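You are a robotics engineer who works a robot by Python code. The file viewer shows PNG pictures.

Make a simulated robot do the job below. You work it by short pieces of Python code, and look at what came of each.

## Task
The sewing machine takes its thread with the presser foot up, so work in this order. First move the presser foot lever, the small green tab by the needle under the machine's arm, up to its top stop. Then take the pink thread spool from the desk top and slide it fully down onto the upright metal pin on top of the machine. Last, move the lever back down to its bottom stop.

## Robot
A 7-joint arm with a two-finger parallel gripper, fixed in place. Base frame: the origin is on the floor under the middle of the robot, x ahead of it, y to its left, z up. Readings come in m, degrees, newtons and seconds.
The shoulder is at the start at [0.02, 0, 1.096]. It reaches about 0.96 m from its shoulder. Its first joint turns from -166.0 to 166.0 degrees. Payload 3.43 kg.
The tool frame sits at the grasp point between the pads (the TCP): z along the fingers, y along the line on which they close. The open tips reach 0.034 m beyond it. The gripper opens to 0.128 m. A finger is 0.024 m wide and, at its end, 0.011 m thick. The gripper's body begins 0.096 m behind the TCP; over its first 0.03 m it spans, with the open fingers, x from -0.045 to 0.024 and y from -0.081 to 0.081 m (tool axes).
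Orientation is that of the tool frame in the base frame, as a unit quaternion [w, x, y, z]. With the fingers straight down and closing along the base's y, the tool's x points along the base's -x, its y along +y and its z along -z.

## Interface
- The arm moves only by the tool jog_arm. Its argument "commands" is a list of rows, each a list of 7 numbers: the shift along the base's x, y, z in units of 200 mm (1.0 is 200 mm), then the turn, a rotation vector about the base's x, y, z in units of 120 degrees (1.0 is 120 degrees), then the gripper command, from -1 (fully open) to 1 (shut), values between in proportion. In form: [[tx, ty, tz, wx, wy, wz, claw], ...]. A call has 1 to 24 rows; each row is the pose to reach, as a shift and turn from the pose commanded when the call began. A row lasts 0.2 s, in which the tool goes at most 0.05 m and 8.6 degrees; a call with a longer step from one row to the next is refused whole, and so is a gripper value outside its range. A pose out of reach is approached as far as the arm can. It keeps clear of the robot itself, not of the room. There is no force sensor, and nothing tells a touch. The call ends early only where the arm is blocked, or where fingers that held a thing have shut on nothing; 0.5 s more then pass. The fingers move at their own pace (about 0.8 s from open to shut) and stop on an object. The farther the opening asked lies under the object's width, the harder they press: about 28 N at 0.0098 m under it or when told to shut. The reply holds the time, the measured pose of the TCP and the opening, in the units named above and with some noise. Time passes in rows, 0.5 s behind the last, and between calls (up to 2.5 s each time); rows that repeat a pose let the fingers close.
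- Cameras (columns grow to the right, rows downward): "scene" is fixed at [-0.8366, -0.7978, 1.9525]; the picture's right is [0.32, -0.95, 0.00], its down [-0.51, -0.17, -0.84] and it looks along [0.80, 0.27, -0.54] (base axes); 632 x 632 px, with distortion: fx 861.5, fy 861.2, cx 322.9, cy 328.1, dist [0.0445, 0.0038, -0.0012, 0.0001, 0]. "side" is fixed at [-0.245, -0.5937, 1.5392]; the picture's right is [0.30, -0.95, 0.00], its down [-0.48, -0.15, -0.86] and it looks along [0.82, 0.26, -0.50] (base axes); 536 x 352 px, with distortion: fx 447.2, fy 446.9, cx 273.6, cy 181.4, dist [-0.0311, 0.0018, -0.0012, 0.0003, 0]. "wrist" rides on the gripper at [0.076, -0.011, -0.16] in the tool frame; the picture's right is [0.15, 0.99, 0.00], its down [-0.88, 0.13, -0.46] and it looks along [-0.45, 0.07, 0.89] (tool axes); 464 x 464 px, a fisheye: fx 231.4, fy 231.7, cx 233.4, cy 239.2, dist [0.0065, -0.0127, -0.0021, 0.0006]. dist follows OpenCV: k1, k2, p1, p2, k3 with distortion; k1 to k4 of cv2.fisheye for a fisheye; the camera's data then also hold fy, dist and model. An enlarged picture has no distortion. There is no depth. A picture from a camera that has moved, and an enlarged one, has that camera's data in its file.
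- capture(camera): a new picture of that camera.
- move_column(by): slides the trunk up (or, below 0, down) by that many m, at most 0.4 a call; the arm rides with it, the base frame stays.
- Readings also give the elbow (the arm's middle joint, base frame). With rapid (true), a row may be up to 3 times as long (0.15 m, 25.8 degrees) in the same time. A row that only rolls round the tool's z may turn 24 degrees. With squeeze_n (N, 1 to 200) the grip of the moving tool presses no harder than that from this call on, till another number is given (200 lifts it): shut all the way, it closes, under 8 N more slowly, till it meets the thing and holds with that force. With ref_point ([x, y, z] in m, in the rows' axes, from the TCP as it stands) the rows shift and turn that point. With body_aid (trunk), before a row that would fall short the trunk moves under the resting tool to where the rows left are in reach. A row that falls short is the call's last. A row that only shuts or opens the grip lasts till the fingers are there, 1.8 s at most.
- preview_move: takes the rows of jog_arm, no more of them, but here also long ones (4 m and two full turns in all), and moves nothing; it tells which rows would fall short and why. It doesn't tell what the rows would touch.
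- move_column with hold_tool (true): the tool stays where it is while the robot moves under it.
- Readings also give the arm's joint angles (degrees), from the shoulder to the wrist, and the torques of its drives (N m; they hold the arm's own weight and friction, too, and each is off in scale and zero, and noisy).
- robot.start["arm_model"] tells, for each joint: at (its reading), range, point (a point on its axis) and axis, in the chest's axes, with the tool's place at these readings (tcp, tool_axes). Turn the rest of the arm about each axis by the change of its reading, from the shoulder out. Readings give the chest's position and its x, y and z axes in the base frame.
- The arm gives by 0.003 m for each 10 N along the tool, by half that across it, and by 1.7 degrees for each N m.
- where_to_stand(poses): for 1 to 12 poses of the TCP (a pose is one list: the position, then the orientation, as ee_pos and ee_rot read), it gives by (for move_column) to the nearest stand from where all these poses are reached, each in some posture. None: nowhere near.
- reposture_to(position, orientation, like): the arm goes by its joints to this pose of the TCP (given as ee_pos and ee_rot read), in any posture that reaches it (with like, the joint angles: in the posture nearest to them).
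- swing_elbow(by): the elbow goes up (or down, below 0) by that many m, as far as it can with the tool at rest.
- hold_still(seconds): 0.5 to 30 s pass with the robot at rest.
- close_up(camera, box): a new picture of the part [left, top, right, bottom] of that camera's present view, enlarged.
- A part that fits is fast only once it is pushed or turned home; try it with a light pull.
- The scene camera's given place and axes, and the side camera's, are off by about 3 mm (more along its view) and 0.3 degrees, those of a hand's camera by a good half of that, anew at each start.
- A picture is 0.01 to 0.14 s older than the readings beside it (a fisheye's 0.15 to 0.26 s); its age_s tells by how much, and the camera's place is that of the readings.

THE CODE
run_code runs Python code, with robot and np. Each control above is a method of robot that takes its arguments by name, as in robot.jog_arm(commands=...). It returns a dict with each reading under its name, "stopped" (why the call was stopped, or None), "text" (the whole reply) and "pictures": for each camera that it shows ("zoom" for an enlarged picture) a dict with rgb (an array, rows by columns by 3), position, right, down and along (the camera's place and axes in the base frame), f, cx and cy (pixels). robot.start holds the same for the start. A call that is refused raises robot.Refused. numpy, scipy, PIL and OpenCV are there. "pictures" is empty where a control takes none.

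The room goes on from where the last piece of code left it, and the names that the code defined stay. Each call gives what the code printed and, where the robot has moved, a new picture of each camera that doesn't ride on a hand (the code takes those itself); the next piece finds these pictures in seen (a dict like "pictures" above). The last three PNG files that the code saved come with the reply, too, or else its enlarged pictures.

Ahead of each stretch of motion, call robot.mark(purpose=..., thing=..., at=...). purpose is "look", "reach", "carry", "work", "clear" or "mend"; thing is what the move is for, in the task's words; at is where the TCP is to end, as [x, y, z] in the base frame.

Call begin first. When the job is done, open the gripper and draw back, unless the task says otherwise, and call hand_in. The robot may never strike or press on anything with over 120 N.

Request:
begin()

```text
The code runs in /workdir/runs/start0.
time: 0.0
ee_pos: [0.3981, -0.104, 1.3266]
ee_rot: [0.0, 0.0, 1.0, 0.0]
finger_gap: 0.1281
joint angles: [14.6, 4.3, -0.9, 70.6, 0.1, 105.1, -15.5]
joint torques: [-0.5, -8.02, 0.32, -4.9, 0.05, 0.12, 0.04]
elbow: [0.0823, -0.0153, 1.4525]
trunk travel left (down, up): [-0.159, 0.165]
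chest position: [0.0001, -0.0007, 1.0943]
chest axes: [[1.0, 0.0, 0.0], [0.0, 1.0, 0.0], [0.0, 0.0, 1.0]]
at 0 s; pictures: scene, side
```

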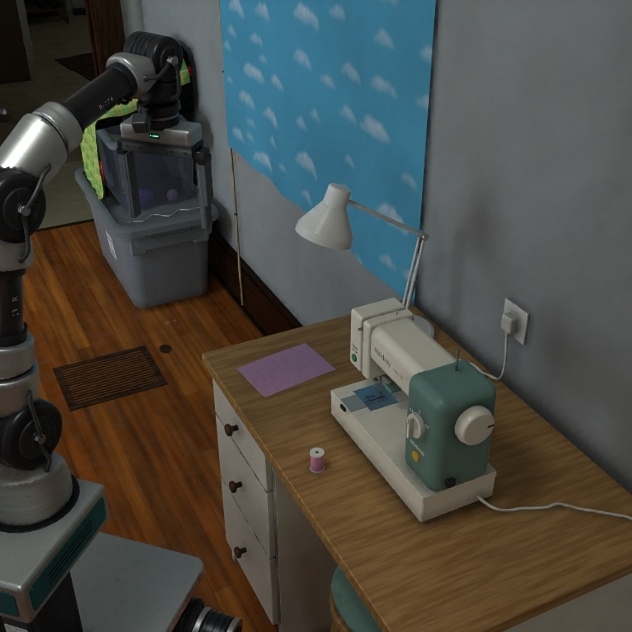

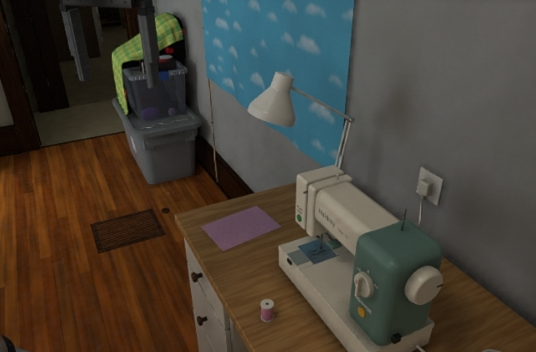

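```python
from PIL import Image
print(robot.start.keys())
print(robot.start['arm_model'])
print({k:{a:(b if a!='rgb' else b.shape) for a,b in v.items()} for k,v in robot.start['pictures'].items()})
def cu(cam,box,name):
    r=robot.close_up(camera=cam,box=box)
    p=r['pictures']['zoom']
    Image.fromarray(p['rgb']).save(name+'.png')
    return p
z1=cu('scene',[325,320,435,430],'z1')
z2=cu('side',[270,190,360,280],'z2')
z3=cu('scene',[290,280,530,530],'z3')
print({a:(b if a!='rgb' else b.shape) for a,b in z1.items()})
```

```text
dict_keys(['stopped', 'text', 'time', 'ee_pos', 'ee_rot', 'finger_gap', 'joint angles', 'joint torques', 'elbow', 'trunk travel left (down, up)', 'chest position', 'chest axes', 'pictures', 'arm_model'])
{'at': [14.63, 4.3, -0.88, 70.61, 0.06, 105.08, -15.49], 'range': [[-164.0, 164.0], [-84.0, 118.0], [-147.0, 147.0], [2.0, 147.0], [-164.0, 164.0], [-115.0, 115.0], [-172.0, 172.0]], 'point': [[0.02, 0.0, -0.15], [0.02, 0.0, 0.0], [0.0278, -0.002, 0.1077], [0.0807, -0.0164, 0.3563], [0.1759, -0.0428, 0.4202], [0.3974, -0.1041, 0.4821], [0.3974, -0.1041, 0.4121]], 'axis': [[0.0, 0.0, -1.0], [0.2527, 0.9676, 0.0], [0.0726, -0.019, 0.9972], [0.2674, 0.9636, -0.0011], [0.9305, -0.2579, 0.2602], [0.2671, 0.9637, -0.0001], [0.0, -0.0001, -1.0]], 'slides': [False, False, False, False, False, False, False], 'tcp': [0.3974, -0.1042, 0.2311], 'tool_axes': [[-1.0, 0.0001, 0.0], [0.0001, 1.0, -0.0001], [0.0, -0.0001, -1.0]]}
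{'scene': {'position': array([-0.8366, -0.7978,  1.9525]), 'right': array([ 0.3174, -0.9483,  0.    ]), 'down': array([-0.5113, -0.1711, -0.8422]), 'along': array([ 0.7986,  0.2673, -0.5392]), 'f': 861.5, 'cx': 322.9, 'cy': 328.1, 'fy': 861.2, 'dist': array([ 0.0445,  0.0038, -0.0012,  0.0001,  0.    ]), 'model': 'radial', 'age_s': 0.085, 'rgb': (632, 632, 3)}, 'wrist': {'position': array([ 0.3231, -0.1151,  1.4865]), 'right': array([-1.462e-01,  9.892e-01, -9.000e-04]), 'down': array([0.8813, 0.1307, 0.4541]), 'along': array([ 0.4493,  0.0656, -0.8909]), 'f': 231.4, 'cx': 233.4, 'cy': 239.2, 'fy': 231.7, 'dist': array([ 0.0065, -0.0127, -0.0021,  0.0006]), 'model': 'fisheye', 'age_s': 0.16, 'rgb': (464, 464, 3)}, 'side': {'position': array([-0.245 , -0.5937,  1.5392]), 'right': array([ 0.2997, -0.954 ,  0.    ]), 'down': array([-0.4811, -0.1511, -0.8635]), 'along': array([ 0.8238,  0.2588, -0.5043]), 'f': 447.2, 'cx': 273.6, 'cy': 181.4, 'fy': 446.9, 'dist': array([-0.0311,  0.0018, -0.0012,  0.0003,  0.    ]), 'model': 'radial', 'age_s': 0.098, 'rgb': (352, 536, 3)}}
{'position': array([-0.8366, -0.7978,  1.9525]), 'right': array([ 0.3174, -0.9483,  0.    ]), 'down': array([-0.5113, -0.1711, -0.8422]), 'along': array([ 0.7986,  0.2673, -0.5392]), 'f': 4948.9, 'cx': -11.7, 'cy': 46.3, 'age_s': 0.085, 'rgb': (632, 632, 3)}
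at 0 s; pictures: z1.png, z2.png, z3.png
```

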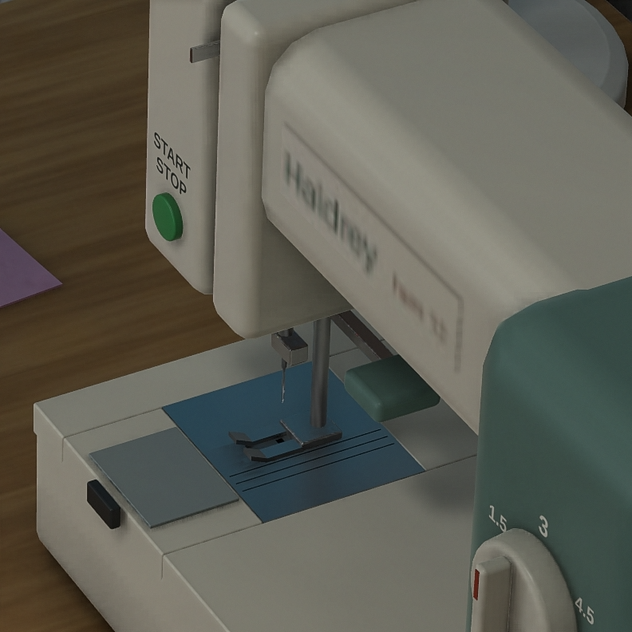

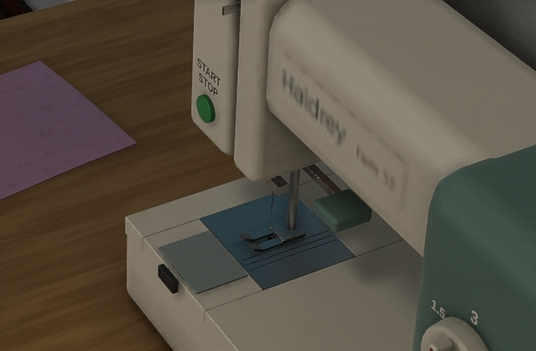

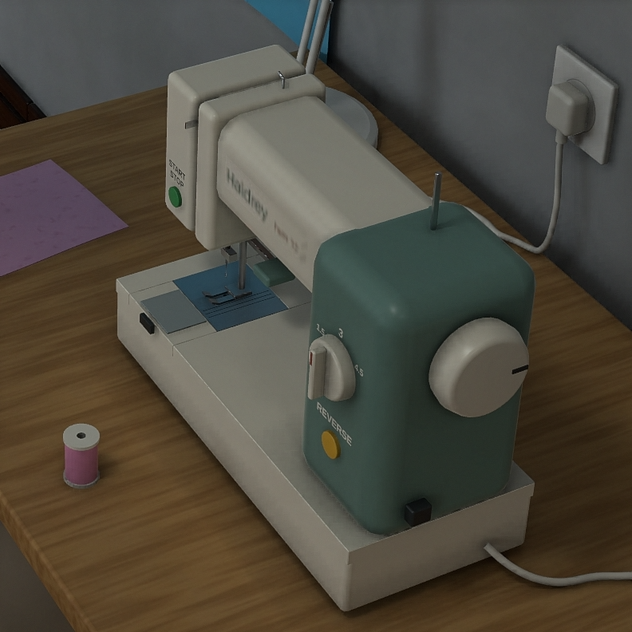

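```python
r=robot.capture(camera='wrist'); w0=r['pictures']['wrist']
Image.fromarray(w0['rgb']).resize((928,928),Image.LANCZOS).save('w0.png')
```

```text
at 0 s; pictures: w0.png
```

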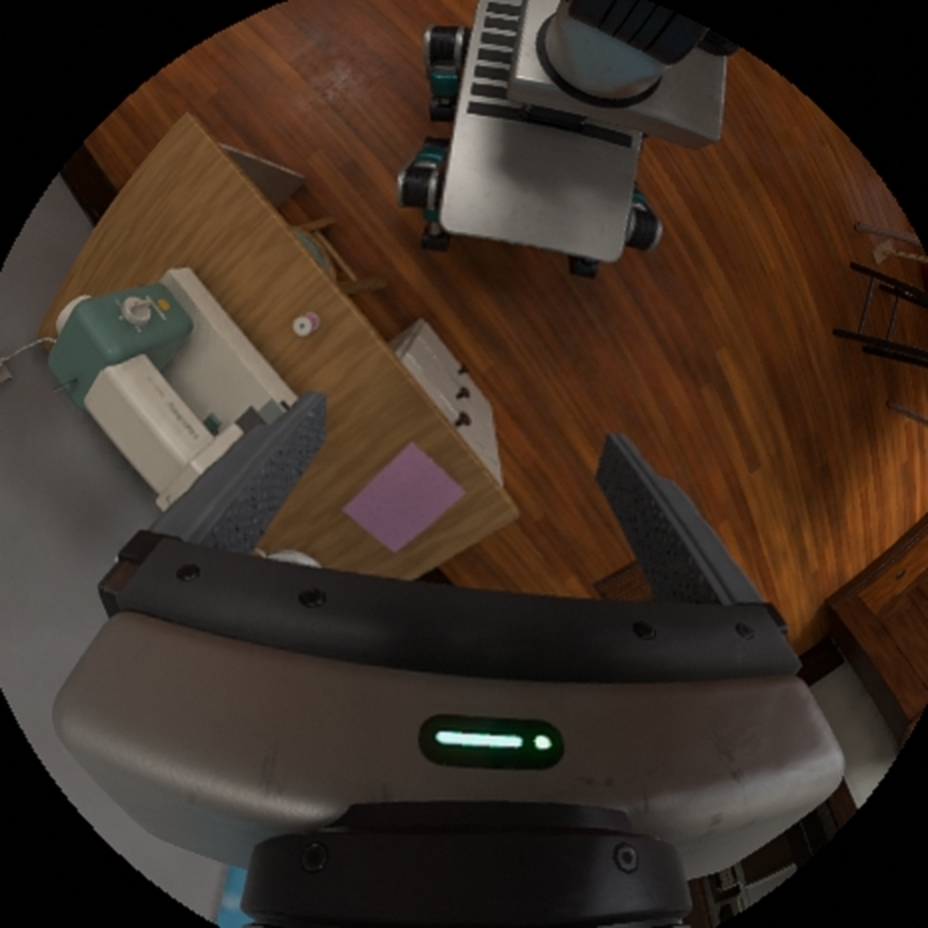

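```python
w1=cu('wrist',[15,120,175,280],'w1')
w2=cu('wrist',[85,180,155,250],'w2')
z4=cu('side',[245,155,455,352],'z4')
for p in (w1,w2,z4):print({a:(b if a!='rgb' else b.shape) for a,b in p.items()})
```

```text
{'position': array([ 0.3231, -0.1151,  1.4865]), 'right': array([-1.462e-01,  9.892e-01, -9.000e-04]), 'down': array([0.8813, 0.1307, 0.4541]), 'along': array([ 0.4493,  0.0656, -0.8909]), 'f': 327.4, 'cx': 549.0, 'cy': 338.0, 'age_s': 0.16, 'rgb': (464, 464, 3)}
{'position': array([ 0.3231, -0.1151,  1.4865]), 'right': array([-1.462e-01,  9.892e-01, -9.000e-04]), 'down': array([0.8813, 0.1307, 0.4541]), 'along': array([ 0.4493,  0.0656, -0.8909]), 'f': 1118.6, 'cx': 858.4, 'cy': 372.6, 'age_s': 0.16, 'rgb': (464, 464, 3)}
{'position': array([-0.245 , -0.5937,  1.5392]), 'right': array([ 0.2997, -0.954 ,  0.    ]), 'down': array([-0.4811, -0.1511, -0.8635]), 'along': array([ 0.8238,  0.2588, -0.5043]), 'f': 788.3, 'cx': 131.7, 'cy': 46.6, 'age_s': 0.098, 'rgb': (351, 536, 3)}
at 0 s; pictures: w1.png, w2.png, z4.png
```

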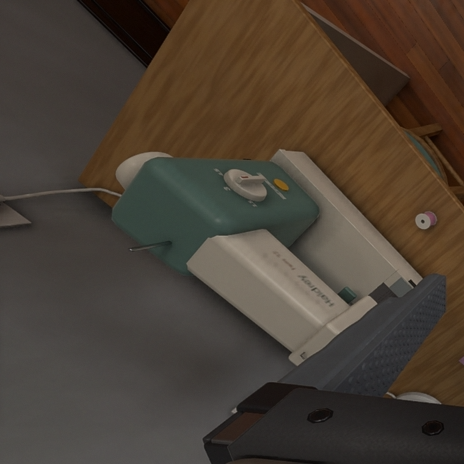

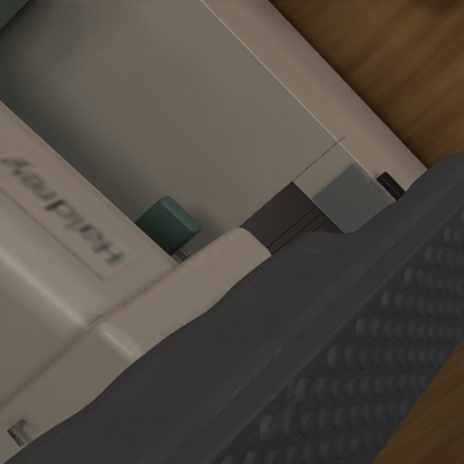

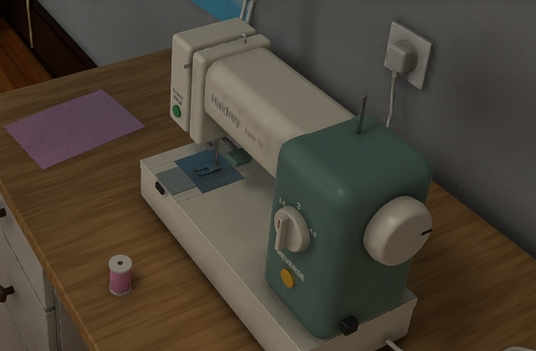

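```python
import cv2
from scipy.spatial.transform import Rotation as Rot
np.set_printoptions(precision=4,suppress=True)
def ray(p,uv):
    u,v=uv
    if 'dist' in p:
        K=np.array([[p['f'],0,p['cx']],[0,p['fy'],p['cy']],[0,0,1.]])
        pt=np.array([[[u,v]]],float)
        if p['model']=='fisheye': x,y=cv2.fisheye.undistortPoints(pt,K,np.array(p['dist']))[0,0]
        else: x,y=cv2.undistortPoints(pt,K,np.array(p['dist']))[0,0]
    else: x,y=(u-p['cx'])/p['f'],(v-p['cy'])/p['f']
    d=x*np.array(p['right'])+y*np.array(p['down'])+np.array(p['along'])
    return np.array(p['position']),d/np.linalg.norm(d)
def proj(p,X):
    d=np.array(X)-p['position']
    c=np.array([d@p['right'],d@p['down'],d@p['along']])
    if 'dist' in p:
        K=np.array([[p['f'],0,p['cx']],[0,p['fy'],p['cy']],[0,0,1.]])
        if p['model']=='fisheye': return cv2.fisheye.projectPoints(c.reshape(1,1,3),np.zeros(3),np.zeros(3),K,np.array(p['dist']))[0].ravel()
        return cv2.projectPoints(c.reshape(1,1,3),np.zeros(3),np.zeros(3),K,np.array(p['dist']))[0].ravel()
    return np.array([p['cx']+p['f']*c[0]/c[2],p['cy']+p['f']*c[1]/c[2]])
def tri(*obs):
    A=np.zeros((3,3));b=np.zeros(3);rs=[]
    for p,uv in obs:
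        o,d=ray(p,uv);M=np.eye(3)-np.outer(d,d);A+=M;b+=M@o;rs.append((o,M))
    X=np.linalg.solve(A,b)
    return X,np.array([np.linalg.norm(M@(X-o)) for o,M in rs])
def onz(p,uv,z):
    o,d=ray(p,uv);return o+d*(z-o[2])/d[2]
print('spool top',tri((z3,(81,435)),(z4,(120,263)),(w1,(423,221))))
print('pin top',tri((z3,(438,173)),(z4,(364.5,96)),(w1,(130,249.5))))
print('pin base',tri((z3,(434,228)),(z4,(359,132.5)),(w1,(170,244))))
print('rev',tri((z3,(330,445)),(z4,(287,278)),(w1,(281,185))))
print('tab top corner front right',tri((z1,(381,396)),(z2,(338,214)),(w2,(167,198))))
print('plate front right',tri((z1,(262,523)),(z2,(263,290)),(w2,(292,181))))
print('bed corner',tri((z3,(350,552)),(w1,(281,150))))
sp1=cu('scene',[292,435,342,485],'sp1')
pn1=cu('scene',[430,335,485,390],'pn1')
sp2=cu('wrist',[138,147,168,177],'sp2')
```

```text
spool top (array([ 0.4508, -0.3567,  0.7822]), array([0.0046, 0.0046, 0.0004]))
pin top (array([ 0.4849, -0.6189,  1.0735]), array([0.004 , 0.0036, 0.0006]))
pin base (array([ 0.4876, -0.6201,  1.0241]), array([0.0049, 0.0037, 0.0013]))
rev (array([ 0.4114, -0.5691,  0.8633]), array([0.0048, 0.0038, 0.0011]))
tab top corner front right (array([ 0.5796, -0.4757,  0.8804]), array([0.0036, 0.0072, 0.0037]))
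plate front right (array([ 0.5825, -0.4339,  0.8105]), array([0.0052, 0.0045, 0.0008]))
bed corner (array([ 0.3595, -0.5985,  0.8054]), array([0.0014, 0.0014]))
at 0 s; pictures: sp1.png, pn1.png, sp2.png
```

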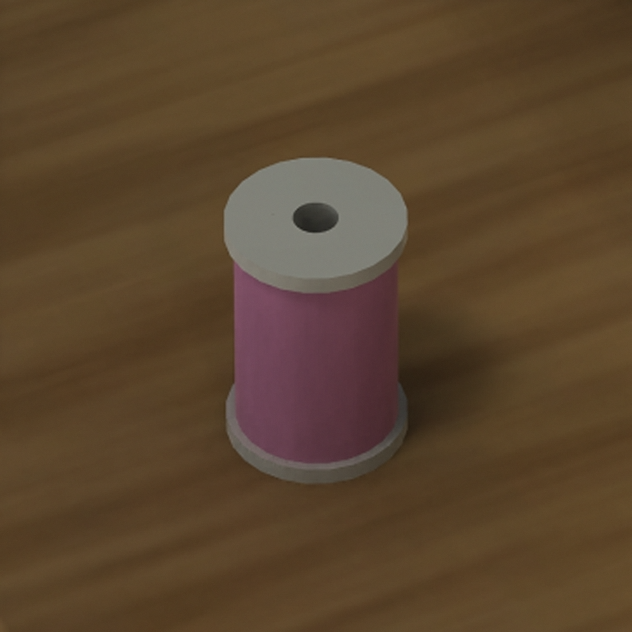

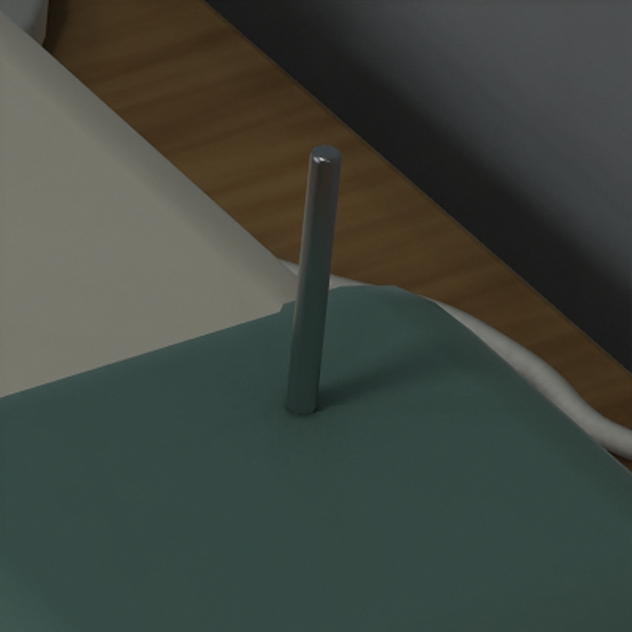

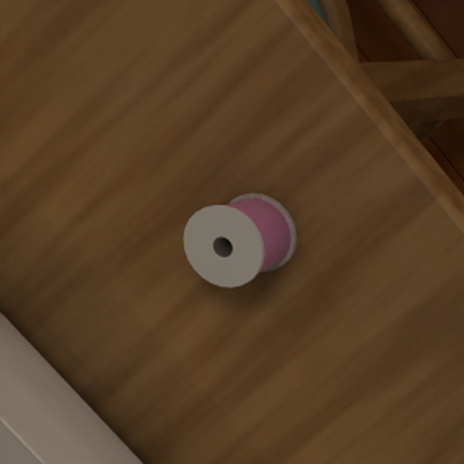

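```python
for nm,p,pts,z in [('scene',z3,{'FL':(117,279),'FR':(350,552),'BR':(534,484)},0.807),('side',z4,{'FL':(140,160),'BR':(417,298)},0.807),('wrist',w1,{'FR':(281,150),'F2':(396,275)},0.807),
  ('z1',z1,{'plFL':(162,408),'plFR':(262,523),'plBR':(425,471),'FL':(34,404),'seam':(162,553)},0.807),('z2',z2,{'plFL':(200,218),'plFR':(263,290),'plBR':(355,257),'FL':(125,217),'seam':(205,310)},0.807)]:
    for k,uv in pts.items(): print(nm,k,onz(p,uv,z))
a1=cu('scene',[365,360,415,410],'a1')
a2=cu('side',[305,222,355,256],'a2')
a3=cu('wrist',[92,196,122,226],'a3')
```

```text
scene FL [ 0.6234 -0.3284  0.807 ]
scene FR [ 0.3562 -0.598   0.807 ]
scene BR [ 0.4744 -0.7162  0.807 ]
side FL [ 0.6377 -0.3292  0.807 ]
side BR [ 0.4864 -0.7202  0.807 ]
wrist FR [ 0.3602 -0.5987  0.807 ]
wrist F2 [ 0.5649 -0.4082  0.807 ]
z1 plFL [ 0.6361 -0.3754  0.807 ]
z1 plFR [ 0.5796 -0.4315  0.807 ]
z1 plBR [ 0.6297 -0.4813  0.807 ]
z1 FL [ 0.6229 -0.3279  0.807 ]
z1 seam [ 0.5506 -0.4013  0.807 ]
z2 plFL [ 0.651  -0.3778  0.807 ]
z2 plFR [ 0.5928 -0.4344  0.807 ]
z2 plBR [ 0.6422 -0.4841  0.807 ]
z2 FL [ 0.6369 -0.3296  0.807 ]
z2 seam [ 0.5636 -0.4041  0.807 ]
at 0 s; pictures: a1.png, a2.png, a3.png
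```

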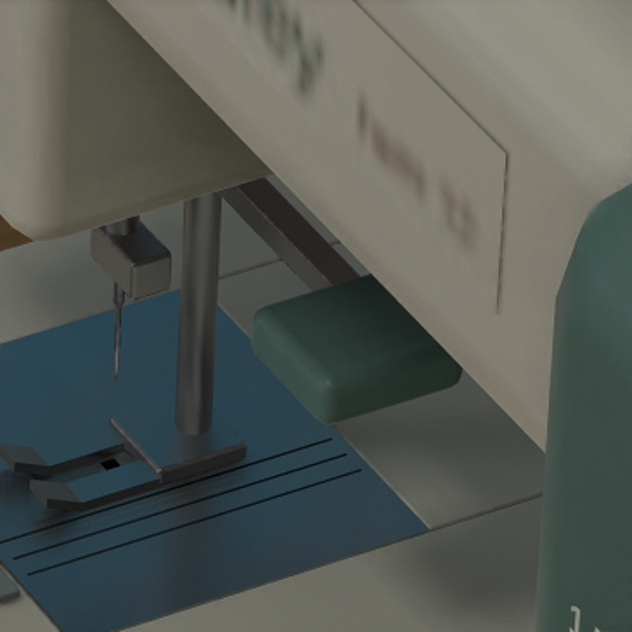

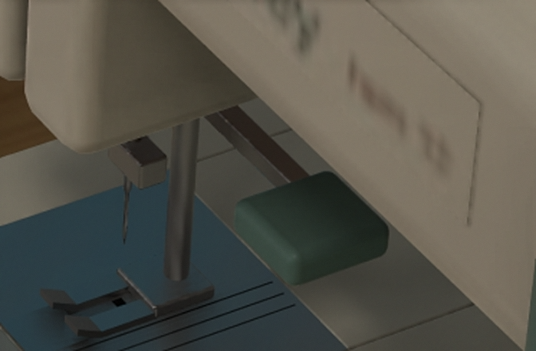

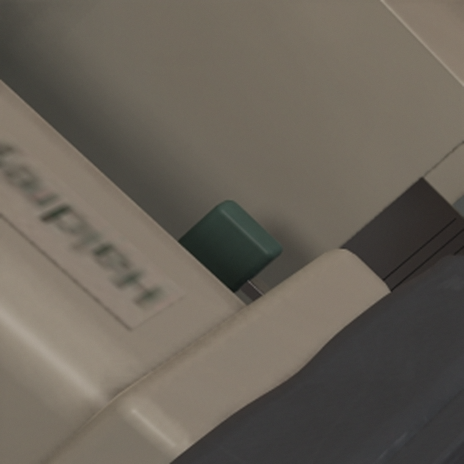

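```python
P0=robot.start['pictures']
def zoom_at(cam,X,half,p=None):
    p=p or P0[cam]
    u,v=proj(p,X)
    H,W=p['rgb'].shape[:2]
    hx=half*W/H if cam=='side' else half
    box=[u-hx,v-half,u+hx,v+half]
    dx=max(0,-box[0])-max(0,box[2]-W);dy=max(0,-box[1])-max(0,box[3]-H)
    box=[box[0]+dx,box[1]+dy,box[2]+dx,box[3]+dy]
    return robot.close_up(camera=cam,box=[int(round(b)) for b in box])['pictures']['zoom']
def crop(p,X,n=300,scale=1.0):
    # a pinhole sub-picture n x n centred on X
    u,v=proj(p,X)
    M=np.array([[scale,0,n/2-scale*u],[0,scale,n/2-scale*v]])
    q=dict(p);q['rgb']=cv2.warpAffine(p['rgb'],M,(n,n),flags=cv2.INTER_CUBIC)
    q['f']=p['f']*scale;q['cx']=scale*p['cx']+M[0,2];q['cy']=scale*p['cy']+M[1,2]
    return q
def bright(a,g=0.7): return (255*(a/255.)**g).astype(np.uint8)
def mosaic(rows,name):
    im=np.vstack([np.hstack([bright(q['rgb']) for q in r]) for r in rows]);Image.fromarray(im).save(name+'.png')
LM={'spool':[0.4508,-0.3567,0.7822],'pin':[0.4849,-0.6189,1.0735],'plFR':[0.5825,-0.4339,0.8105],
 'pap1':onz(P0['scene'],(265,397),0.74),'pap2':onz(P0['scene'],(237,368),0.74),'pap3':onz(P0['scene'],(305,343),0.74),'pap4':onz(P0['scene'],(335,370),0.74),'rev':[0.4114,-0.5691,0.8633]}
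C={}
for k,X in LM.items():
    for cam,h in (('scene',50),('side',28),('wrist',36)):
        C[k,cam]=crop(zoom_at(cam,X,h),X,250,1.3)
ks=list(LM)
mosaic([[C[k,c] for k in ks[:4]] for c in ('scene','side','wrist')],'m1')
mosaic([[C[k,c] for k in ks[4:]] for c in ('scene','side','wrist')],'m2')
g1=zoom_at('scene',[0.398,-0.104,1.36],65);g2=zoom_at('side',[0.398,-0.104,1.33],50)
im=np.zeros((632,632+536,3),np.uint8);im[:,:632]=g1['rgb'];im[:g2['rgb'].shape[0],632:632+g2['rgb'].shape[1]]=g2['rgb'];Image.fromarray(bright(im)).save('g.png')
```

```text
at 0 s; pictures: m1.png, m2.png, g.png
```

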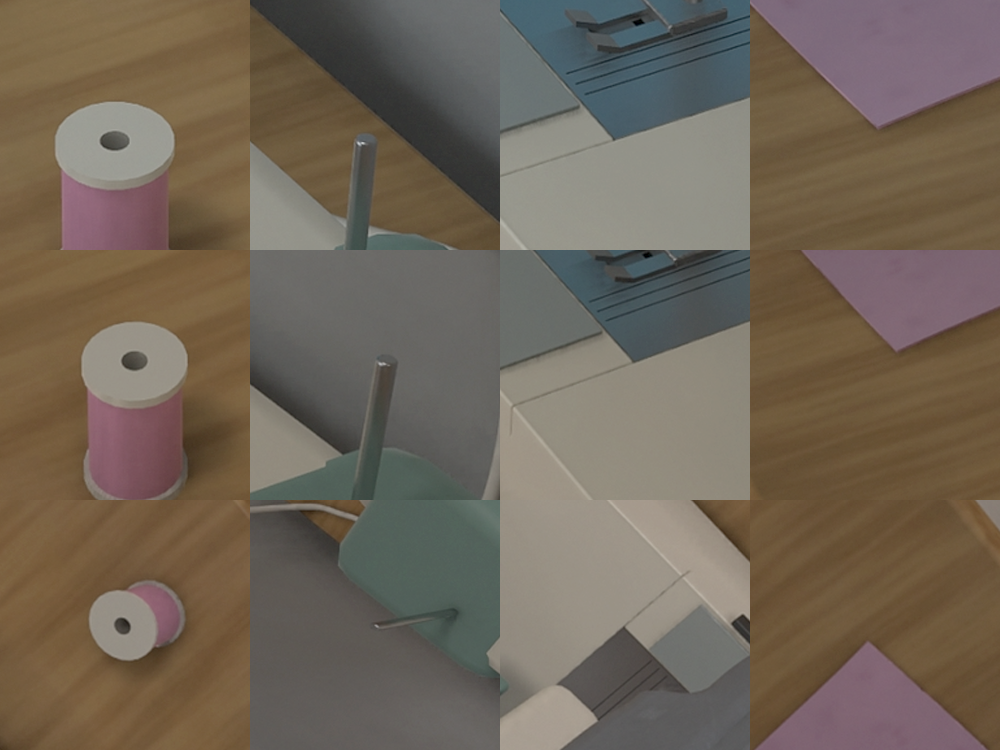

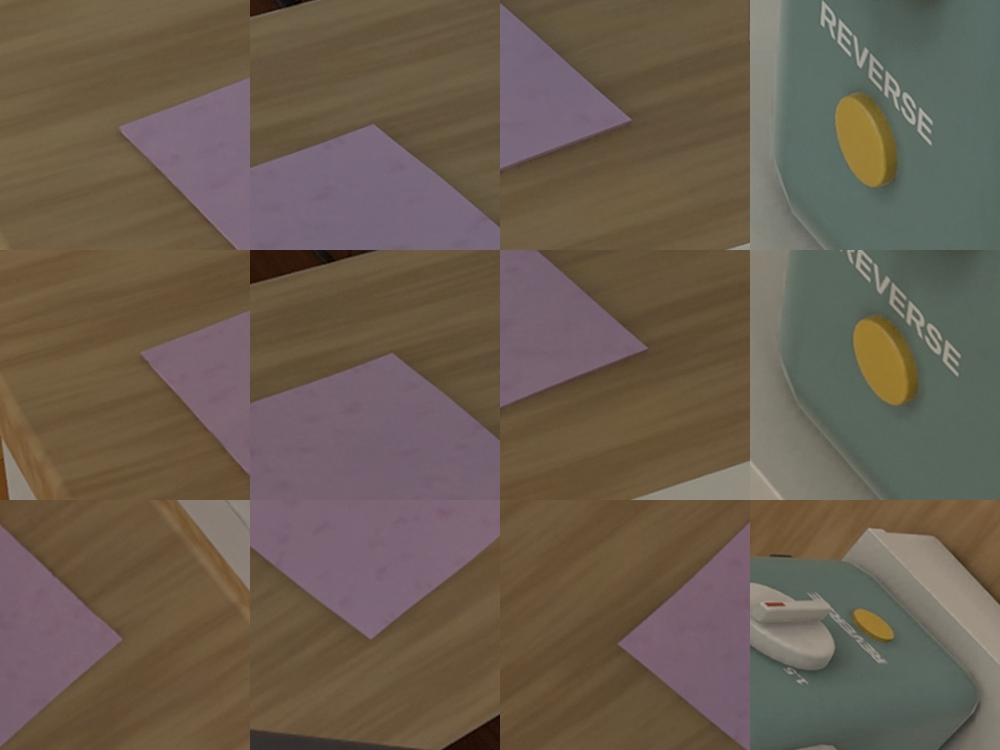

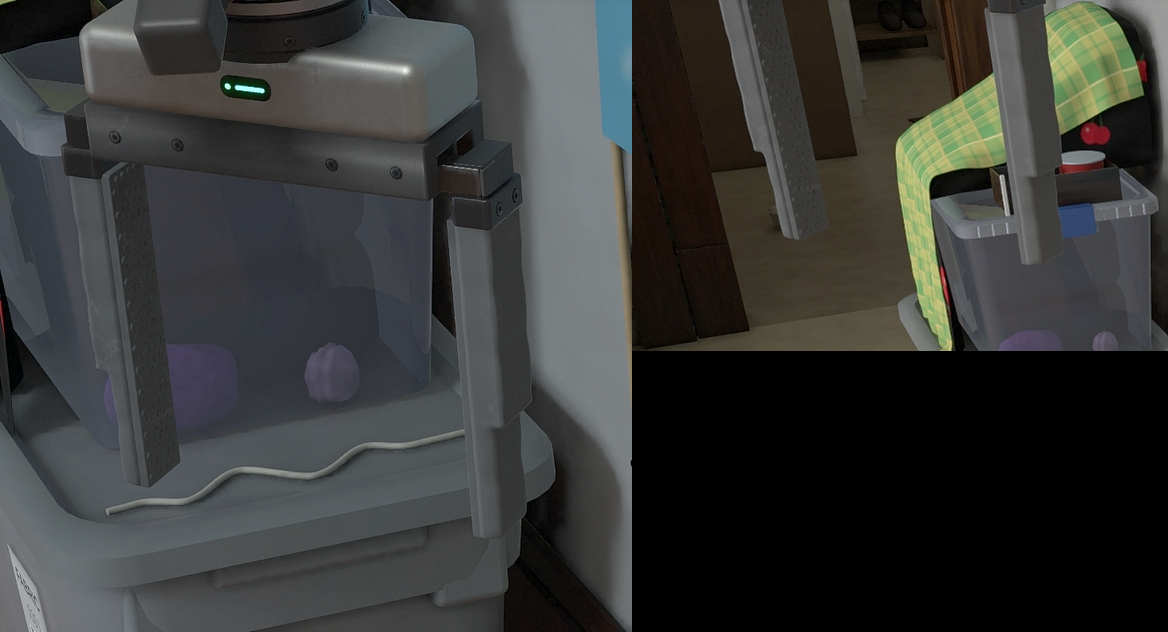

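```python
from scipy.optimize import least_squares
def camof(p):
    if np.allclose(p['position'],P0['scene']['position']):return 'scene'
    if np.allclose(p['position'],P0['side']['position']):return 'side'
    return 'wrist'
CORR={c:np.zeros(6) for c in ('scene','side','wrist')}
def fix(p,corr=None):
    c=(corr or CORR)[camof(p)]
    R=np.array([p['right'],p['down'],p['along']]).T
    U,_,Vt=np.linalg.svd(R);R=U@Vt
    q=dict(p);q['position']=np.array(p['position'])+R@c[:3]
    R2=R@Rot.from_rotvec(c[3:]).as_matrix()
    q['right'],q['down'],q['along']=R2.T
    return q
OBS=[]
def add(k,p,uv,s=0.0003):OBS.append((k,p,np.array(uv,float),s))
m={'spool':[(115,140.5),(134.5,360.5),(122.5,626)],'pin':[(365.5,138),(387,359),(375,626)],'plFR':[(613.5,140.5),(634,363),(625,627)],'pap1':[(878,126),(898,350),(869,642)],
'pap2':[(120,128),(141,354),(122,639)],'pap3':[(374,124),(392,353),(372,639)],'pap4':[(631,119),(648,348),(618,644)],'rev':[(863.5,141),(883,362),(873,624)]}
for k,l in m.items():
    for c,uv in zip(('scene','side','wrist'),l): add(k,C[k,c],(uv[0]%250,uv[1]%250))
add('f1',g1,(162.5,473.5),0.0007);add('f1',g2,(181,233),0.0007);add('f2',g1,(511,526),0.001);add('f2',g2,(419.5,257.5),0.001)
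add('pinb',pn1,(301,406),0.0005);add('pinb',C['pin','wrist'],(455-250,613-500),0.001)
KN={'f1':(np.array([0.3981,-0.040,1.2926]),0.0007),'f2':(np.array([0.3981,-0.179,1.2926]),0.001)}
def BA(extra=None,verbose=True):
    global CORR,PT
    names=sorted({o[0] for o in OBS})
    X0=[KN[n][0] if n in KN else tri(*[(fix(p),uv) for k,p,uv,s in OBS if k==n])[0] for n in names]
    cams=list(CORR)
    def un(x): return {c:x[6*i:6*i+6] for i,c in enumerate(cams)},{n:x[18+3*i:21+3*i] for i,n in enumerate(names)}
    def res(x):
        co,pt=un(x);r=[]
        for k,p,uv,s in OBS:
            q=fix(p,co);o,d=ray(q,uv);r.append(np.cross(d,pt[k]-o)/s)
        for n,(X,s) in KN.items(): r.append((pt[n]-X)/s)
        for c in cams:
            sc=0.55 if c=='wrist' else 1
            r.append(co[c]/(sc*np.array([.002,.002,.004,.0035,.0035,.0035])))
        r.append((pt['pin']-pt['pinb'])[:2]/0.0002)
        zs=np.array([pt['pap%d'%i][2] for i in (1,2,3,4)]);r.append((zs-zs.mean())/0.0003)
        if extra:r+=extra(co,pt)
        return np.concatenate(r)
    s=least_squares(res,np.concatenate([CORR[c] for c in cams]+X0),x_scale=0.001)
    CORR,PT=un(s.x)
    sd=np.sqrt(np.diag(np.linalg.inv(s.jac.T@s.jac)))
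    if verbose:
        print('cost',s.cost,{c:(CORR[c][:3]*1000,np.degrees(CORR[c][3:])) for c in cams})
        for i,n in enumerate(names):print(n,PT[n],sd[18+3*i:21+3*i]*1000)
BA()
def T(*obs): return tri(*[(fix(p),uv) for p,uv in obs])
zb=PT['plFR'][2]
for nm,p,pts in [('scene',z3,{'FL':(117,279),'FR':(350,552),'BR':(534,484)}),('wrist',w1,{'FR':(281,150),'F2':(396,275)}),
  ('z1',z1,{'plFL':(162,408),'plFR':(262,523),'plBR':(425,471),'FL':(34,404)}),('z2',z2,{'plFL':(200,218),'plFR':(263,290),'plBR':(355,257),'FL':(125,217)})]:
    for k,uv in pts.items(): print(nm,k,onz(fix(p),uv,zb))
print('tab FR top',T((a1,(328,384)),(a2,(293,252)),(a3,(227,209))))
print('tab FL top',T((a1,(258,314)),(a2,(239,203)),(a3,(270,256))))
```

```text
cost 7.56122393671331 {'scene': (array([ 0.8569, -1.7257,  1.923 ]), array([0.0666, 0.0911, 0.1258])), 'side': (array([-0.3139,  2.5613, -0.6378]), array([-0.0579, -0.1054,  0.0137])), 'wrist': (array([ 0.262 ,  0.0448, -0.7724]), array([0.0079, 0.0087, 0.0404]))}
f1 [ 0.398  -0.0399  1.2926] [0.6527 0.6239 0.609 ]
f2 [ 0.3983 -0.1794  1.2927] [0.9049 0.7821 0.7595]
pap1 [ 0.6435 -0.1653  0.7399] [2.2193 1.2587 2.4153]
pap2 [ 0.729  -0.0556  0.7399] [2.4868 1.4388 2.4611]
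pap3 [ 0.8871 -0.1767  0.74  ] [3.0073 1.3479 2.4927]
pap4 [ 0.8007 -0.2871  0.7402] [2.7102 1.257  2.4489]
pin [ 0.4853 -0.6198  1.0735] [1.7014 1.3075 1.4757]
pinb [ 0.4853 -0.6198  1.0242] [1.712  1.3193 1.6785]
plFR [ 0.5833 -0.4341  0.8097] [1.9951 1.217  2.0791]
rev [ 0.4101 -0.5694  0.8642] [1.7346 1.3206 1.934 ]
spool [ 0.4507 -0.3573  0.7828] [1.7322 1.1535 2.0773]
scene FL [ 0.6275 -0.3308  0.8097]
scene FR [ 0.3592 -0.5997  0.8097]
scene BR [ 0.477  -0.7181  0.8097]
wrist FR [ 0.3594 -0.5967  0.8097]
wrist F2 [ 0.5635 -0.4069  0.8097]
z1 plFL [ 0.6401 -0.3778  0.8097]
z1 plFR [ 0.5833 -0.4338  0.8097]
z1 plBR [ 0.6333 -0.4837  0.8097]
z1 FL [ 0.6271 -0.3303  0.8097]
z2 plFL [ 0.641  -0.3778  0.8097]
z2 plFR [ 0.5834 -0.4341  0.8097]
z2 plBR [ 0.6324 -0.4834  0.8097]
z2 FL [ 0.6271 -0.33    0.8097]
tab FR top (array([ 0.581 , -0.476 ,  0.8766]), array([0.0005, 0.0009, 0.0009]))
tab FL top (array([ 0.5959, -0.4609,  0.8772]), array([0.0004, 0.0002, 0.0006]))
at 0 s; pictures: none, as the robot has not moved
```

```python
O=np.array([0.6273,-0.3304,0]);ang=np.radians(-44.9)
V=np.array([np.cos(ang),np.sin(ang),0]);Z=np.array([0,0,1.]);U=np.cross(V,Z)
print(U,V)
def M2B(u,v,z):return O+u*U+v*V+z*Z
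def B2M(X):d=np.array(X)-O;return np.array([d@U,d@V,d[2]])
def onp(p,uv,n,c):
    o,d=ray(fix(p),uv);return B2M(o+d*(c-(o-O)@n)/(d@n))
print('tab BR top',onp(a2,(384,222),Z,0.877),'BL top',onp(a2,(327,173),Z,0.877))
print('tab bottom FR',onp(a2,(295,284),V,0.07),onp(a1,(329,423),V,0.07))
print('bar foot',onp(a2,(177,275),Z,0.814),onp(a1,(193,426),Z,0.814))
print('label corner',[B2M(T((z1,(285,122)),(z2,(284,55)),(a3,(132,330)))[0])])
print('head front right bottom',B2M(T((z1,(245,337)),(z2,(255,181)),(a3,(340,250)))[0]))
print('arm lower edge',onp(a2,(350,175),V,0.033),onp(a1,(400,303),V,0.033),onp(a3,(100,168),V,0.033))
print('lever',onp(a2,(220,113),Z,0.876),onp(a2,(291,182),Z,0.876),onp(a1,(240,188),Z,0.876),onp(a3,(249,281),Z,0.876))
print('start btn',onp(z1,(165,217),V,0.018),onp(z2,(204,108),V,0.018))
for k in ('spool','pin','pinb','rev'):print(k,B2M(PT[k]))
print('pillar FL base',onp(z3,(304,455),Z,0.81),onp(w1,(320,213),Z,0.81))
print('dial',B2M(T((z3,(311,358)),(z4,(277,219)),(w1,(245,177)))[0]))
S0=P0['scene'];S1=P0['side']
print('lamp top',T((S0,(339,186)),(S1,(283,74))),'lamp joint',T((S0,(423,236)),(S1,(350,119))))
print('desk corner',onp(S0,(203,354),Z,0.739),onp(S0,(383,630),Z,0.739))
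print('spool bottom',onz(fix(sp1),(316.5,422),0.739),onz(fix(sp1),(315.5,217),0.7828))
```

```text
[-0.7059 -0.7083  0.    ] [ 0.7083 -0.7059  0.    ]
tab BR top [0.1357 0.0953 0.877 ] BL top [0.1145 0.0942 0.877 ]
tab bottom FR [0.1378 0.07   0.8699] [0.1377 0.07   0.8695]
bar foot [0.0655 0.0882 0.814 ] [0.065  0.0882 0.814 ]
label corner [array([0.1146, 0.0397, 0.9943])]
head front right bottom [0.0994 0.0351 0.8946]
arm lower edge [0.2021 0.033  0.9583] [0.2148 0.033  0.9569] [0.1587 0.033  0.9563]
lever [0.0823 0.0856 0.876 ] [0.1123 0.0856 0.876 ] [0.0811 0.0856 0.876 ] [0.1131 0.0859 0.876 ]
start btn [0.0676 0.018  0.933 ] [0.0656 0.018  0.9327]
spool [ 0.1437 -0.1061  0.7828]
pin [0.3052 0.1037 1.0735]
pinb [0.3052 0.1037 1.0242]
rev [0.3226 0.0148 0.8642]
pillar FL base [0.2721 0.0259 0.81  ] [0.2706 0.0325 0.81  ]
dial [ 0.3207 -0.0078  0.9569]
lamp top (array([ 0.8886, -0.2624,  1.1797]), array([0.0009, 0.0009])) lamp joint (array([ 1.029 , -0.4338,  1.0156]), array([0.0005, 0.0005]))
desk corner [-0.3634 -0.1725  0.739 ] [ 0.5545 -0.1861  0.739 ]
spool bottom [ 0.4501 -0.3575  0.739 ] [ 0.4506 -0.3574  0.7828]
at 0 s; pictures: none, as the robot has not moved
```

```python
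AM=robot.start['arm_model']
def FK(q,chest=np.array([0,0,1.095]),full=False):
    R=np.eye(3);t=np.zeros(3);pts=[]
    for i in range(7):
        a=np.array(AM['axis'][i]);p=np.array(AM['point'][i])
        pts.append(R@p+t+chest)
        Ri=Rot.from_rotvec(a/np.linalg.norm(a)*np.radians(q[i]-AM['at'][i])).as_matrix()
        t=R@(p-Ri@p)+t;R=R@Ri
    out=(R@np.array(AM['tcp'])+t+chest,R@np.array(AM['tool_axes']).T)
    return out+(np.array(pts),) if full else out
lo,hi=np.array(AM['range']).T
def IK(p,R,q0,chest=np.array([0,0,1.095])):
    def r(q):
        pp,RR=FK(q,chest);return np.concatenate([(pp-p)*1000,Rot.from_matrix(RR@R.T).as_rotvec()*300,(q-q0)*0.003])
    s=least_squares(r,q0,bounds=(lo,hi));return s.x.round(1),round(float(np.linalg.norm(s.fun[:6])),2)
def ORI(pitch,head=-44.9):
    h=np.array([np.cos(np.radians(head)),np.sin(np.radians(head)),0]);a=np.radians(pitch)
    z=h*np.cos(a)-Z*np.sin(a);y=np.cross(Z,h);return np.array([np.cross(y,z),y,z]).T
def quat(R):q=Rot.from_matrix(R).as_quat();return [float(q[3]),*map(float,q[:3])]
def mat(q):return Rot.from_quat([*q[1:],q[0]]).as_matrix()
q0=np.array([38,50,0,100,0,-30,0.])
for cz in (1.095,0.98,0.94,1.2):
  print('chest',cz)
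  for nm,G,pi,hd in [('pre',M2B(.127,0.0,.87),20,-44.9),('lever',M2B(.127,0.08,.845),20,-44.9),('spool',np.array([.4505,-.3574,.761]),25,-44.9),('spool',np.array([.4505,-.3574,.761]),40,-44.9),('pinhi',np.array([.4853,-.6198,1.11]),25,-50),('pinlo',np.array([.4853,-.6198,1.046]),25,-50),('pinhi',np.array([.4853,-.6198,1.11]),40,-50),('levdown',M2B(.127,0.075,.92),10,-44.9)]:
    R=ORI(pi,hd);print(nm,pi,IK(G-0.025*R[:,2],R,q0,np.array([0,0,cz])))
h=cu('scene',[100,20,230,150],'h')
```

```text
chest 1.095
pre 20 (array([ 34.1,  50.1,  -1.4, 117.5,  10.5, -57.6,  -1.3]), 0.0)
lever 20 (array([ 35.3,  58.7,  -2.1,  99.7,   9.9, -48.4,  -2. ]), 0.0)
spool 25 (array([ 35.3,  62.6,  -0.2, 127.3,   8.8, -74.8,   1.9]), 0.0)
spool 40 (array([ 35.4,  52.1,  -1.1, 126.7,   8.1, -48.7,   0.9]), 0.0)
pinhi 25 (array([61.3, 30.6,  9.1, 92.8, -8.2, -8. ,  2.4]), 0.0)
pinlo 25 (array([ 57.7,  35.7,   4.3,  95.7, -10. , -16.4,   5.5]), 0.0)
pinhi 40 (array([56.8, 32.6,  3.9, 78.3,  4.1, 19.2, -7.8]), 0.0)
levdown 10 (array([ 35.3,  53.4,  -1.7, 105.2,   9.7, -58.7,  -2.2]), 0.0)
chest 0.98
pre 20 (array([ 32.9,  32.7,  -2.9, 121.5,  12.1, -44.3,  -4. ]), 0.0)
lever 20 (array([ 33.9,  43.4,  -3.9, 104.8,  11. , -38.1,  -3.4]), 0.0)
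spool 25 (array([ 34.6,  41.4,  -0.9, 136.9,   9.4, -63.2,   0.4]), 0.0)
spool 40 (array([ 33.8,  32.1,  -3.1, 132.5,   9.7, -34.5,  -1.3]), 0.0)
pinhi 25 (array([62.1, 24.4, 10.5, 82.7,  3.3,  8.3, -8.3]), 0.0)
pinlo 25 (array([63.4, 27.4, 12.1, 89.2, -3.8, -0.9, -2.4]), 0.0)
pinhi 40 (array([54.4, 30.2,  0.3, 63.2,  5.2, 36.7, -7. ]), 0.0)
levdown 10 (array([ 34.3,  38.1,  -3. , 108.9,  10.8, -47. ,  -4.1]), 0.0)
chest 0.94
pre 20 (array([ 32.3,  27.2,  -3.6, 121.4,  13.3, -38.8,  -5.6]), 0.0)
lever 20 (array([ 33.1,  38.5,  -4.9, 105.1,  11.6, -33.6,  -4.1]), 0.0)
spool 25 (array([ 34.4,  33.6,  -1.2, 138.8,   9.9, -57.4,  -0.7]), 0.0)
spool 40 (array([ 32.6,  25.3,  -4.4, 132.9,  11. , -28.2,  -2.9]), 0.0)
pinhi 25 (array([59.7, 23.3,  7.2, 77.6,  6.1, 14.5, -9.8]), 0.0)
pinlo 25 (array([63.1, 25.4, 11.8, 85.4,  0.8,  4.8, -6.4]), 0.0)
pinhi 40 (array([54.1, 31.1, -0.2, 55.3,  4.9, 43.8, -6.3]), 0.0)
levdown 10 (array([ 33.8,  33.3,  -3.6, 108.7,  11.5, -42.2,  -5.2]), 0.0)
chest 1.2
pre 20 (array([ 34.9,  66.6,  -0.6, 108.6,   9.9, -65.2,  -0.4]), 0.0)
lever 20 (array([ 36.1,  73.9,  -1. ,  89.8,   9.5, -53.7,  -1.8]), 0.0)
spool 25 (array([ 35.9,  80.2,   0.3, 113.8,   8.5, -78.9,   1.9]), 0.0)
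spool 40 (array([ 36.2,  69.8,  -0.3, 116.2,   7.7, -55.9,   1.4]), 0.0)
pinhi 25 (array([ 56. ,  39.6,   2. ,  96.6,  -9.8, -21.3,   6.1]), 0.0)
pinlo 25 (array([ 54.3,  46.6,  -0.4,  96.4,  -9. , -28.3,   6.2]), 0.0)
pinhi 40 (array([58.9, 39.4,  6.9, 85.4, -0.5,  5.6, -5.1]), 0.0)
levdown 10 (array([ 35.9,  68.7,  -0.9,  96.7,   9.2, -65.4,  -1.5]), 0.0)
at 0 s; pictures: h.png
```

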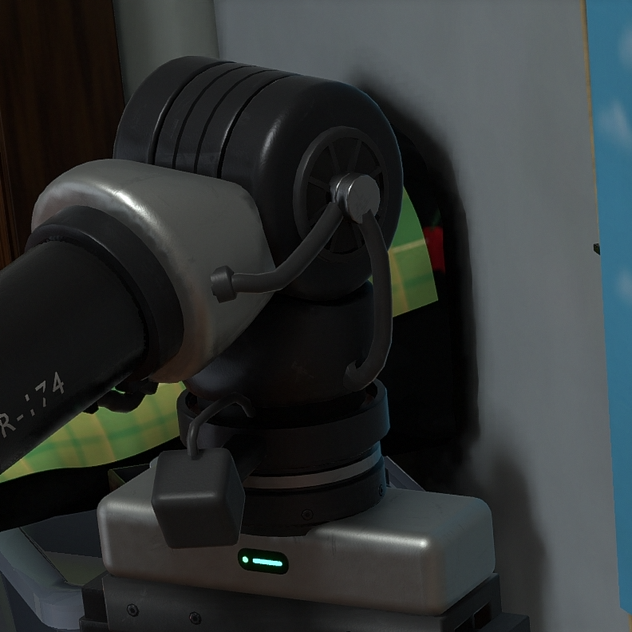

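```python
from scipy.spatial.transform import Slerp
from scipy.ndimage import gaussian_filter1d
CMD={'p':np.array(robot.start['ee_pos'],float),'R':mat(robot.start['ee_rot']),'g':0.128}
def plan(wps,n,blend=0.02,tail=0):
    # wps: list of (tcp position, R, gap); one flowing path with rounded corners, eased in and out
    W=[(CMD['p'],CMD['R'],CMD['g'])]+list(wps)
    ps=np.array([w[0] for w in W]);Rs=Rot.from_matrix([w[1] for w in W]);gs=np.array([w[2] for w in W])
    d=np.maximum(np.linalg.norm(np.diff(ps,axis=0),axis=1),(Rs[1:]*Rs[:-1].inv()).magnitude()/3)+1e-6
    s=np.r_[0,np.cumsum(d)];ss=np.linspace(0,s[-1],800)
    rv=(Slerp(s,Rs)(np.clip(ss,0,s[-1]))*Rs[0].inv()).as_rotvec()
    A=np.c_[np.array([np.interp(ss,s,ps[:,i]) for i in range(3)]).T-ps[0],rv,np.interp(ss,s,gs)]
    if len(wps)>1 and blend>0:
        E=np.vstack([2*A[0]-A[:0:-1],A,2*A[-1]-A[-2::-1]]);A=gaussian_filter1d(E,blend/(ss[1]-ss[0]),axis=0)[799:1599]
    t=np.linspace(0,1,1001);vel=np.minimum(1,np.minimum(t,1-t)/0.22+0.12);c=np.cumsum(vel);c=(c-c[0])/(c[-1]-c[0])
    f=np.interp(np.arange(1,n+1)/n,t,c)*s[-1]
    B=np.array([np.interp(f,ss,A[:,i]) for i in range(7)]).T
    rows=np.c_[B[:,:3]/0.2,np.degrees(B[:,3:6])/120,np.clip(1-B[:,6]/0.064,-1,1)]
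    rows=rows.tolist();return rows+[rows[-1]]*tail
def show(r):
    print('stopped',r['stopped'],'t',r['time'],'pos',r['ee_pos'],'gap',r['finger_gap'])
    R=mat(r['ee_rot']);print(' err mm',(np.array(r['ee_pos'])-CMD['p'])*1000,'deg',np.degrees(Rot.from_matrix(R@CMD['R'].T).as_rotvec()),'tipM',B2M(np.array(r['ee_pos'])+0.034*R[:,2]))
    print(' q',r['joint angles'],'tau',r['joint torques'],'chest',r['chest position'])
def go(wps,n,blend=0.02,tail=0,**kw):
    global LAST
    r=robot.jog_arm(commands=plan(wps,n,blend,tail),**kw)
    CMD['p'],CMD['R'],CMD['g']=np.array(wps[-1][0]),wps[-1][1],wps[-1][2]
    LAST=r;show(r)
    if r['stopped']:print(r['text'])
    return r
def tip(u,v,z,R):return M2B(u,v,z)-0.034*R[:,2]
def mark(p,t,at):robot.mark(purpose=p,thing=t,at=[float(x) for x in at])
R20=ORI(20)
pre=tip(0.127,-0.035,0.905,R20)
wp=[(tip(0.11,-0.07,0.97,R20),ORI(26),0.06),(pre,R20,0.05)]
rows=plan(wp,20)
print(np.array(rows).round(3))
print(robot.preview_move(commands=rows)['text'])
```

```text
[[ 0.007 -0.019 -0.029 -0.003 -0.008 -0.006 -0.982]
 [ 0.02  -0.057 -0.085 -0.01  -0.025 -0.016 -0.948]
 [ 0.039 -0.114 -0.169 -0.02  -0.049 -0.033 -0.896]
 [ 0.064 -0.189 -0.28  -0.034 -0.082 -0.054 -0.827]
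 [ 0.092 -0.271 -0.402 -0.049 -0.118 -0.078 -0.752]
 [ 0.12  -0.353 -0.523 -0.063 -0.153 -0.101 -0.678]
 [ 0.148 -0.434 -0.645 -0.078 -0.189 -0.125 -0.603]
 [ 0.176 -0.516 -0.767 -0.093 -0.224 -0.148 -0.528]
 [ 0.204 -0.598 -0.888 -0.107 -0.26  -0.172 -0.453]
 [ 0.232 -0.68  -1.01  -0.122 -0.295 -0.195 -0.378]
 [ 0.26  -0.762 -1.131 -0.137 -0.331 -0.219 -0.303]
 [ 0.288 -0.844 -1.253 -0.151 -0.367 -0.242 -0.228]
 [ 0.316 -0.926 -1.375 -0.166 -0.402 -0.266 -0.153]
 [ 0.344 -1.008 -1.496 -0.181 -0.438 -0.289 -0.078]
 [ 0.372 -1.089 -1.618 -0.195 -0.473 -0.312 -0.004]
 [ 0.4   -1.17  -1.744 -0.208 -0.504 -0.328  0.068]
 [ 0.424 -1.24  -1.864 -0.217 -0.525 -0.33   0.129]
 [ 0.442 -1.293 -1.957 -0.222 -0.538 -0.328  0.174]
 [ 0.455 -1.328 -2.019 -0.226 -0.547 -0.326  0.204]
 [ 0.461 -1.346 -2.05  -0.228 -0.552 -0.326  0.219]]
would fall short: row 20 (row 20: joint 5 at its end (1 is at the shoulder); short by 0.009 m and 1.0 degrees; another posture of the arm reaches the last pose; with body_aid the robot looks for a place from which the rows are in reach)
at 0 s; pictures: scene, side
```

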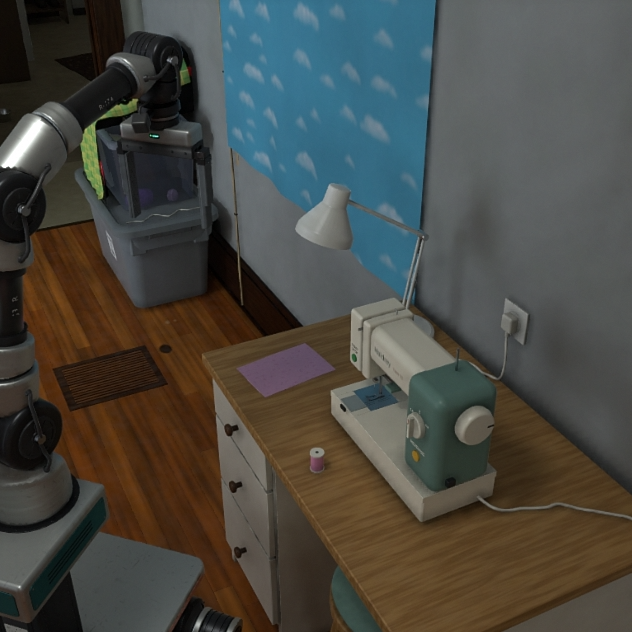

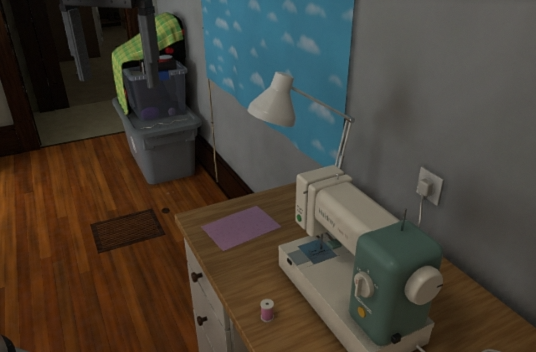

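```python
qs=np.array(robot.start['joint angles'])
qe,_=IK(pre,R20,q0);print(qe)
for f in np.linspace(0,1,11):
    p,R=FK(qs+(qe-qs)*f);print(round(f,1),B2M(p+0.034*R[:,2]),(qs+(qe-qs)*f)[5])
# in-plane path: heading follows the azimuth of the TCP from the shoulder
def inplane(pend,pitch_end,head_end,g_end,k=24):
    out=[]
    for f in np.linspace(0,1,k+1)[1:]:
        p=CMD['p']+(pend-CMD['p'])*f
        az=np.degrees(np.arctan2(p[1],p[0]-0.02))
        aze=np.degrees(np.arctan2(pend[1],pend[0]-0.02))
        hd=az+15.4*max(0,1-f/0.6)**2+(head_end-aze)*max(0,(f-0.8)/0.2)**2
        out.append((p,ORI(90+(pitch_end-90)*f,hd),0.128+(g_end-0.128)*f))
    return out
for he in (-38.5,-42,-44.9):
    wp=inplane(pre,20,he,0.05);rows=plan(wp,20,blend=0.01)
    print(he,robot.preview_move(commands=rows)['text'])
```

```text
[ 33.2  41.7  -1.2 127.6  11.5 -59.3  -1.4]
0.0 [ 0.0019 -0.3227  1.2922] 105.1
0.1 [-0.0262 -0.2536  1.2339] 88.66
0.2 [-0.0448 -0.1912  1.1765] 72.22
0.3 [-0.0533 -0.1365  1.1215] 55.779999999999994
0.4 [-0.0514 -0.0902  1.0701] 39.34
0.5 [-0.0391 -0.0534  1.0237] 22.900000000000006
0.6 [-0.0174 -0.027   0.9834] 6.459999999999994
0.7 [ 0.0125 -0.0117  0.9505] -9.980000000000004
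0.8 [ 0.0484 -0.0081  0.9258] -26.419999999999987
0.9 [ 0.0876 -0.0161  0.9104] -42.859999999999985
1.0 [ 0.1272 -0.0353  0.9049] -59.29999999999998
-38.5 every row is in reach
-42 every row is in reach
-44.9 every row is in reach
at 0 s; pictures: scene, side
```

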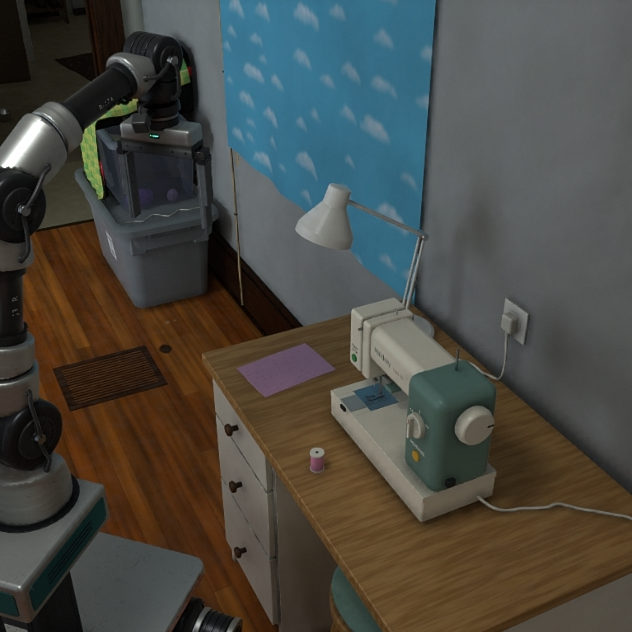

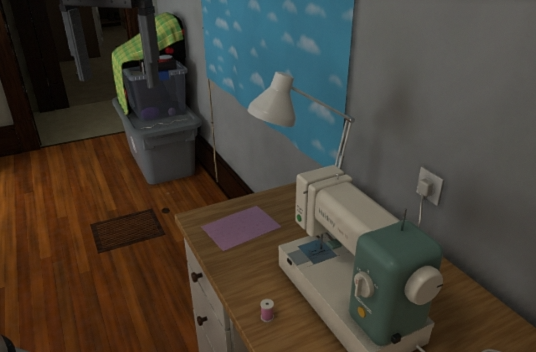

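```python
def row(p,R,g):return [*((p-CMD['p'])/0.2),*(np.degrees(Rot.from_matrix(R@CMD['R'].T).as_rotvec())/120),1-g/0.064]
wp=inplane(pre,20,-44.9,0.05);rows=plan(wp,20,blend=0.01)
t=robot.preview_move(commands=rows+[row(pre,ORI(20,-10),0.05),row(pre,ORI(20,-70),0.05),row(pre,R20,0.05),row(tip(.127,.09,.845,R20),R20,0.0)])['text'];print(t)
if t.startswith('every row'):
    mark('reach','presser foot lever',tip(.127,.09,.842,R20))
    go(wp,20,blend=0.01)
    wa=robot.capture(camera='wrist')['pictures']['wrist']
    Image.fromarray(bright(wa['rgb'])).resize((928,928),Image.LANCZOS).save('wa.png')
    b1=zoom_at('wrist',M2B(.11,.08,.875),50,wa);Image.fromarray(bright(b1['rgb'])).resize((928,928),Image.LANCZOS).save('b1.png')
```

```text
every row is in reach
stopped None t 4.6 pos [0.4879, -0.3741, 0.9181] gap 0.0502
 err mm [-2.3313 -0.9986  1.4713] deg [0.0675 0.049  0.1642] tipM [ 0.1293 -0.036   0.9064]
 q [37.2, 41.5, 2.9, 127.8, 11.5, -59.8, -4.3] tau [-1.13, -12.47, 0.33, -2.36, 0.04, -0.93, -0.03] chest [0.0001, -0.0007, 1.0938]
at 5 s; pictures: scene, side, wa.png, b1.png
```

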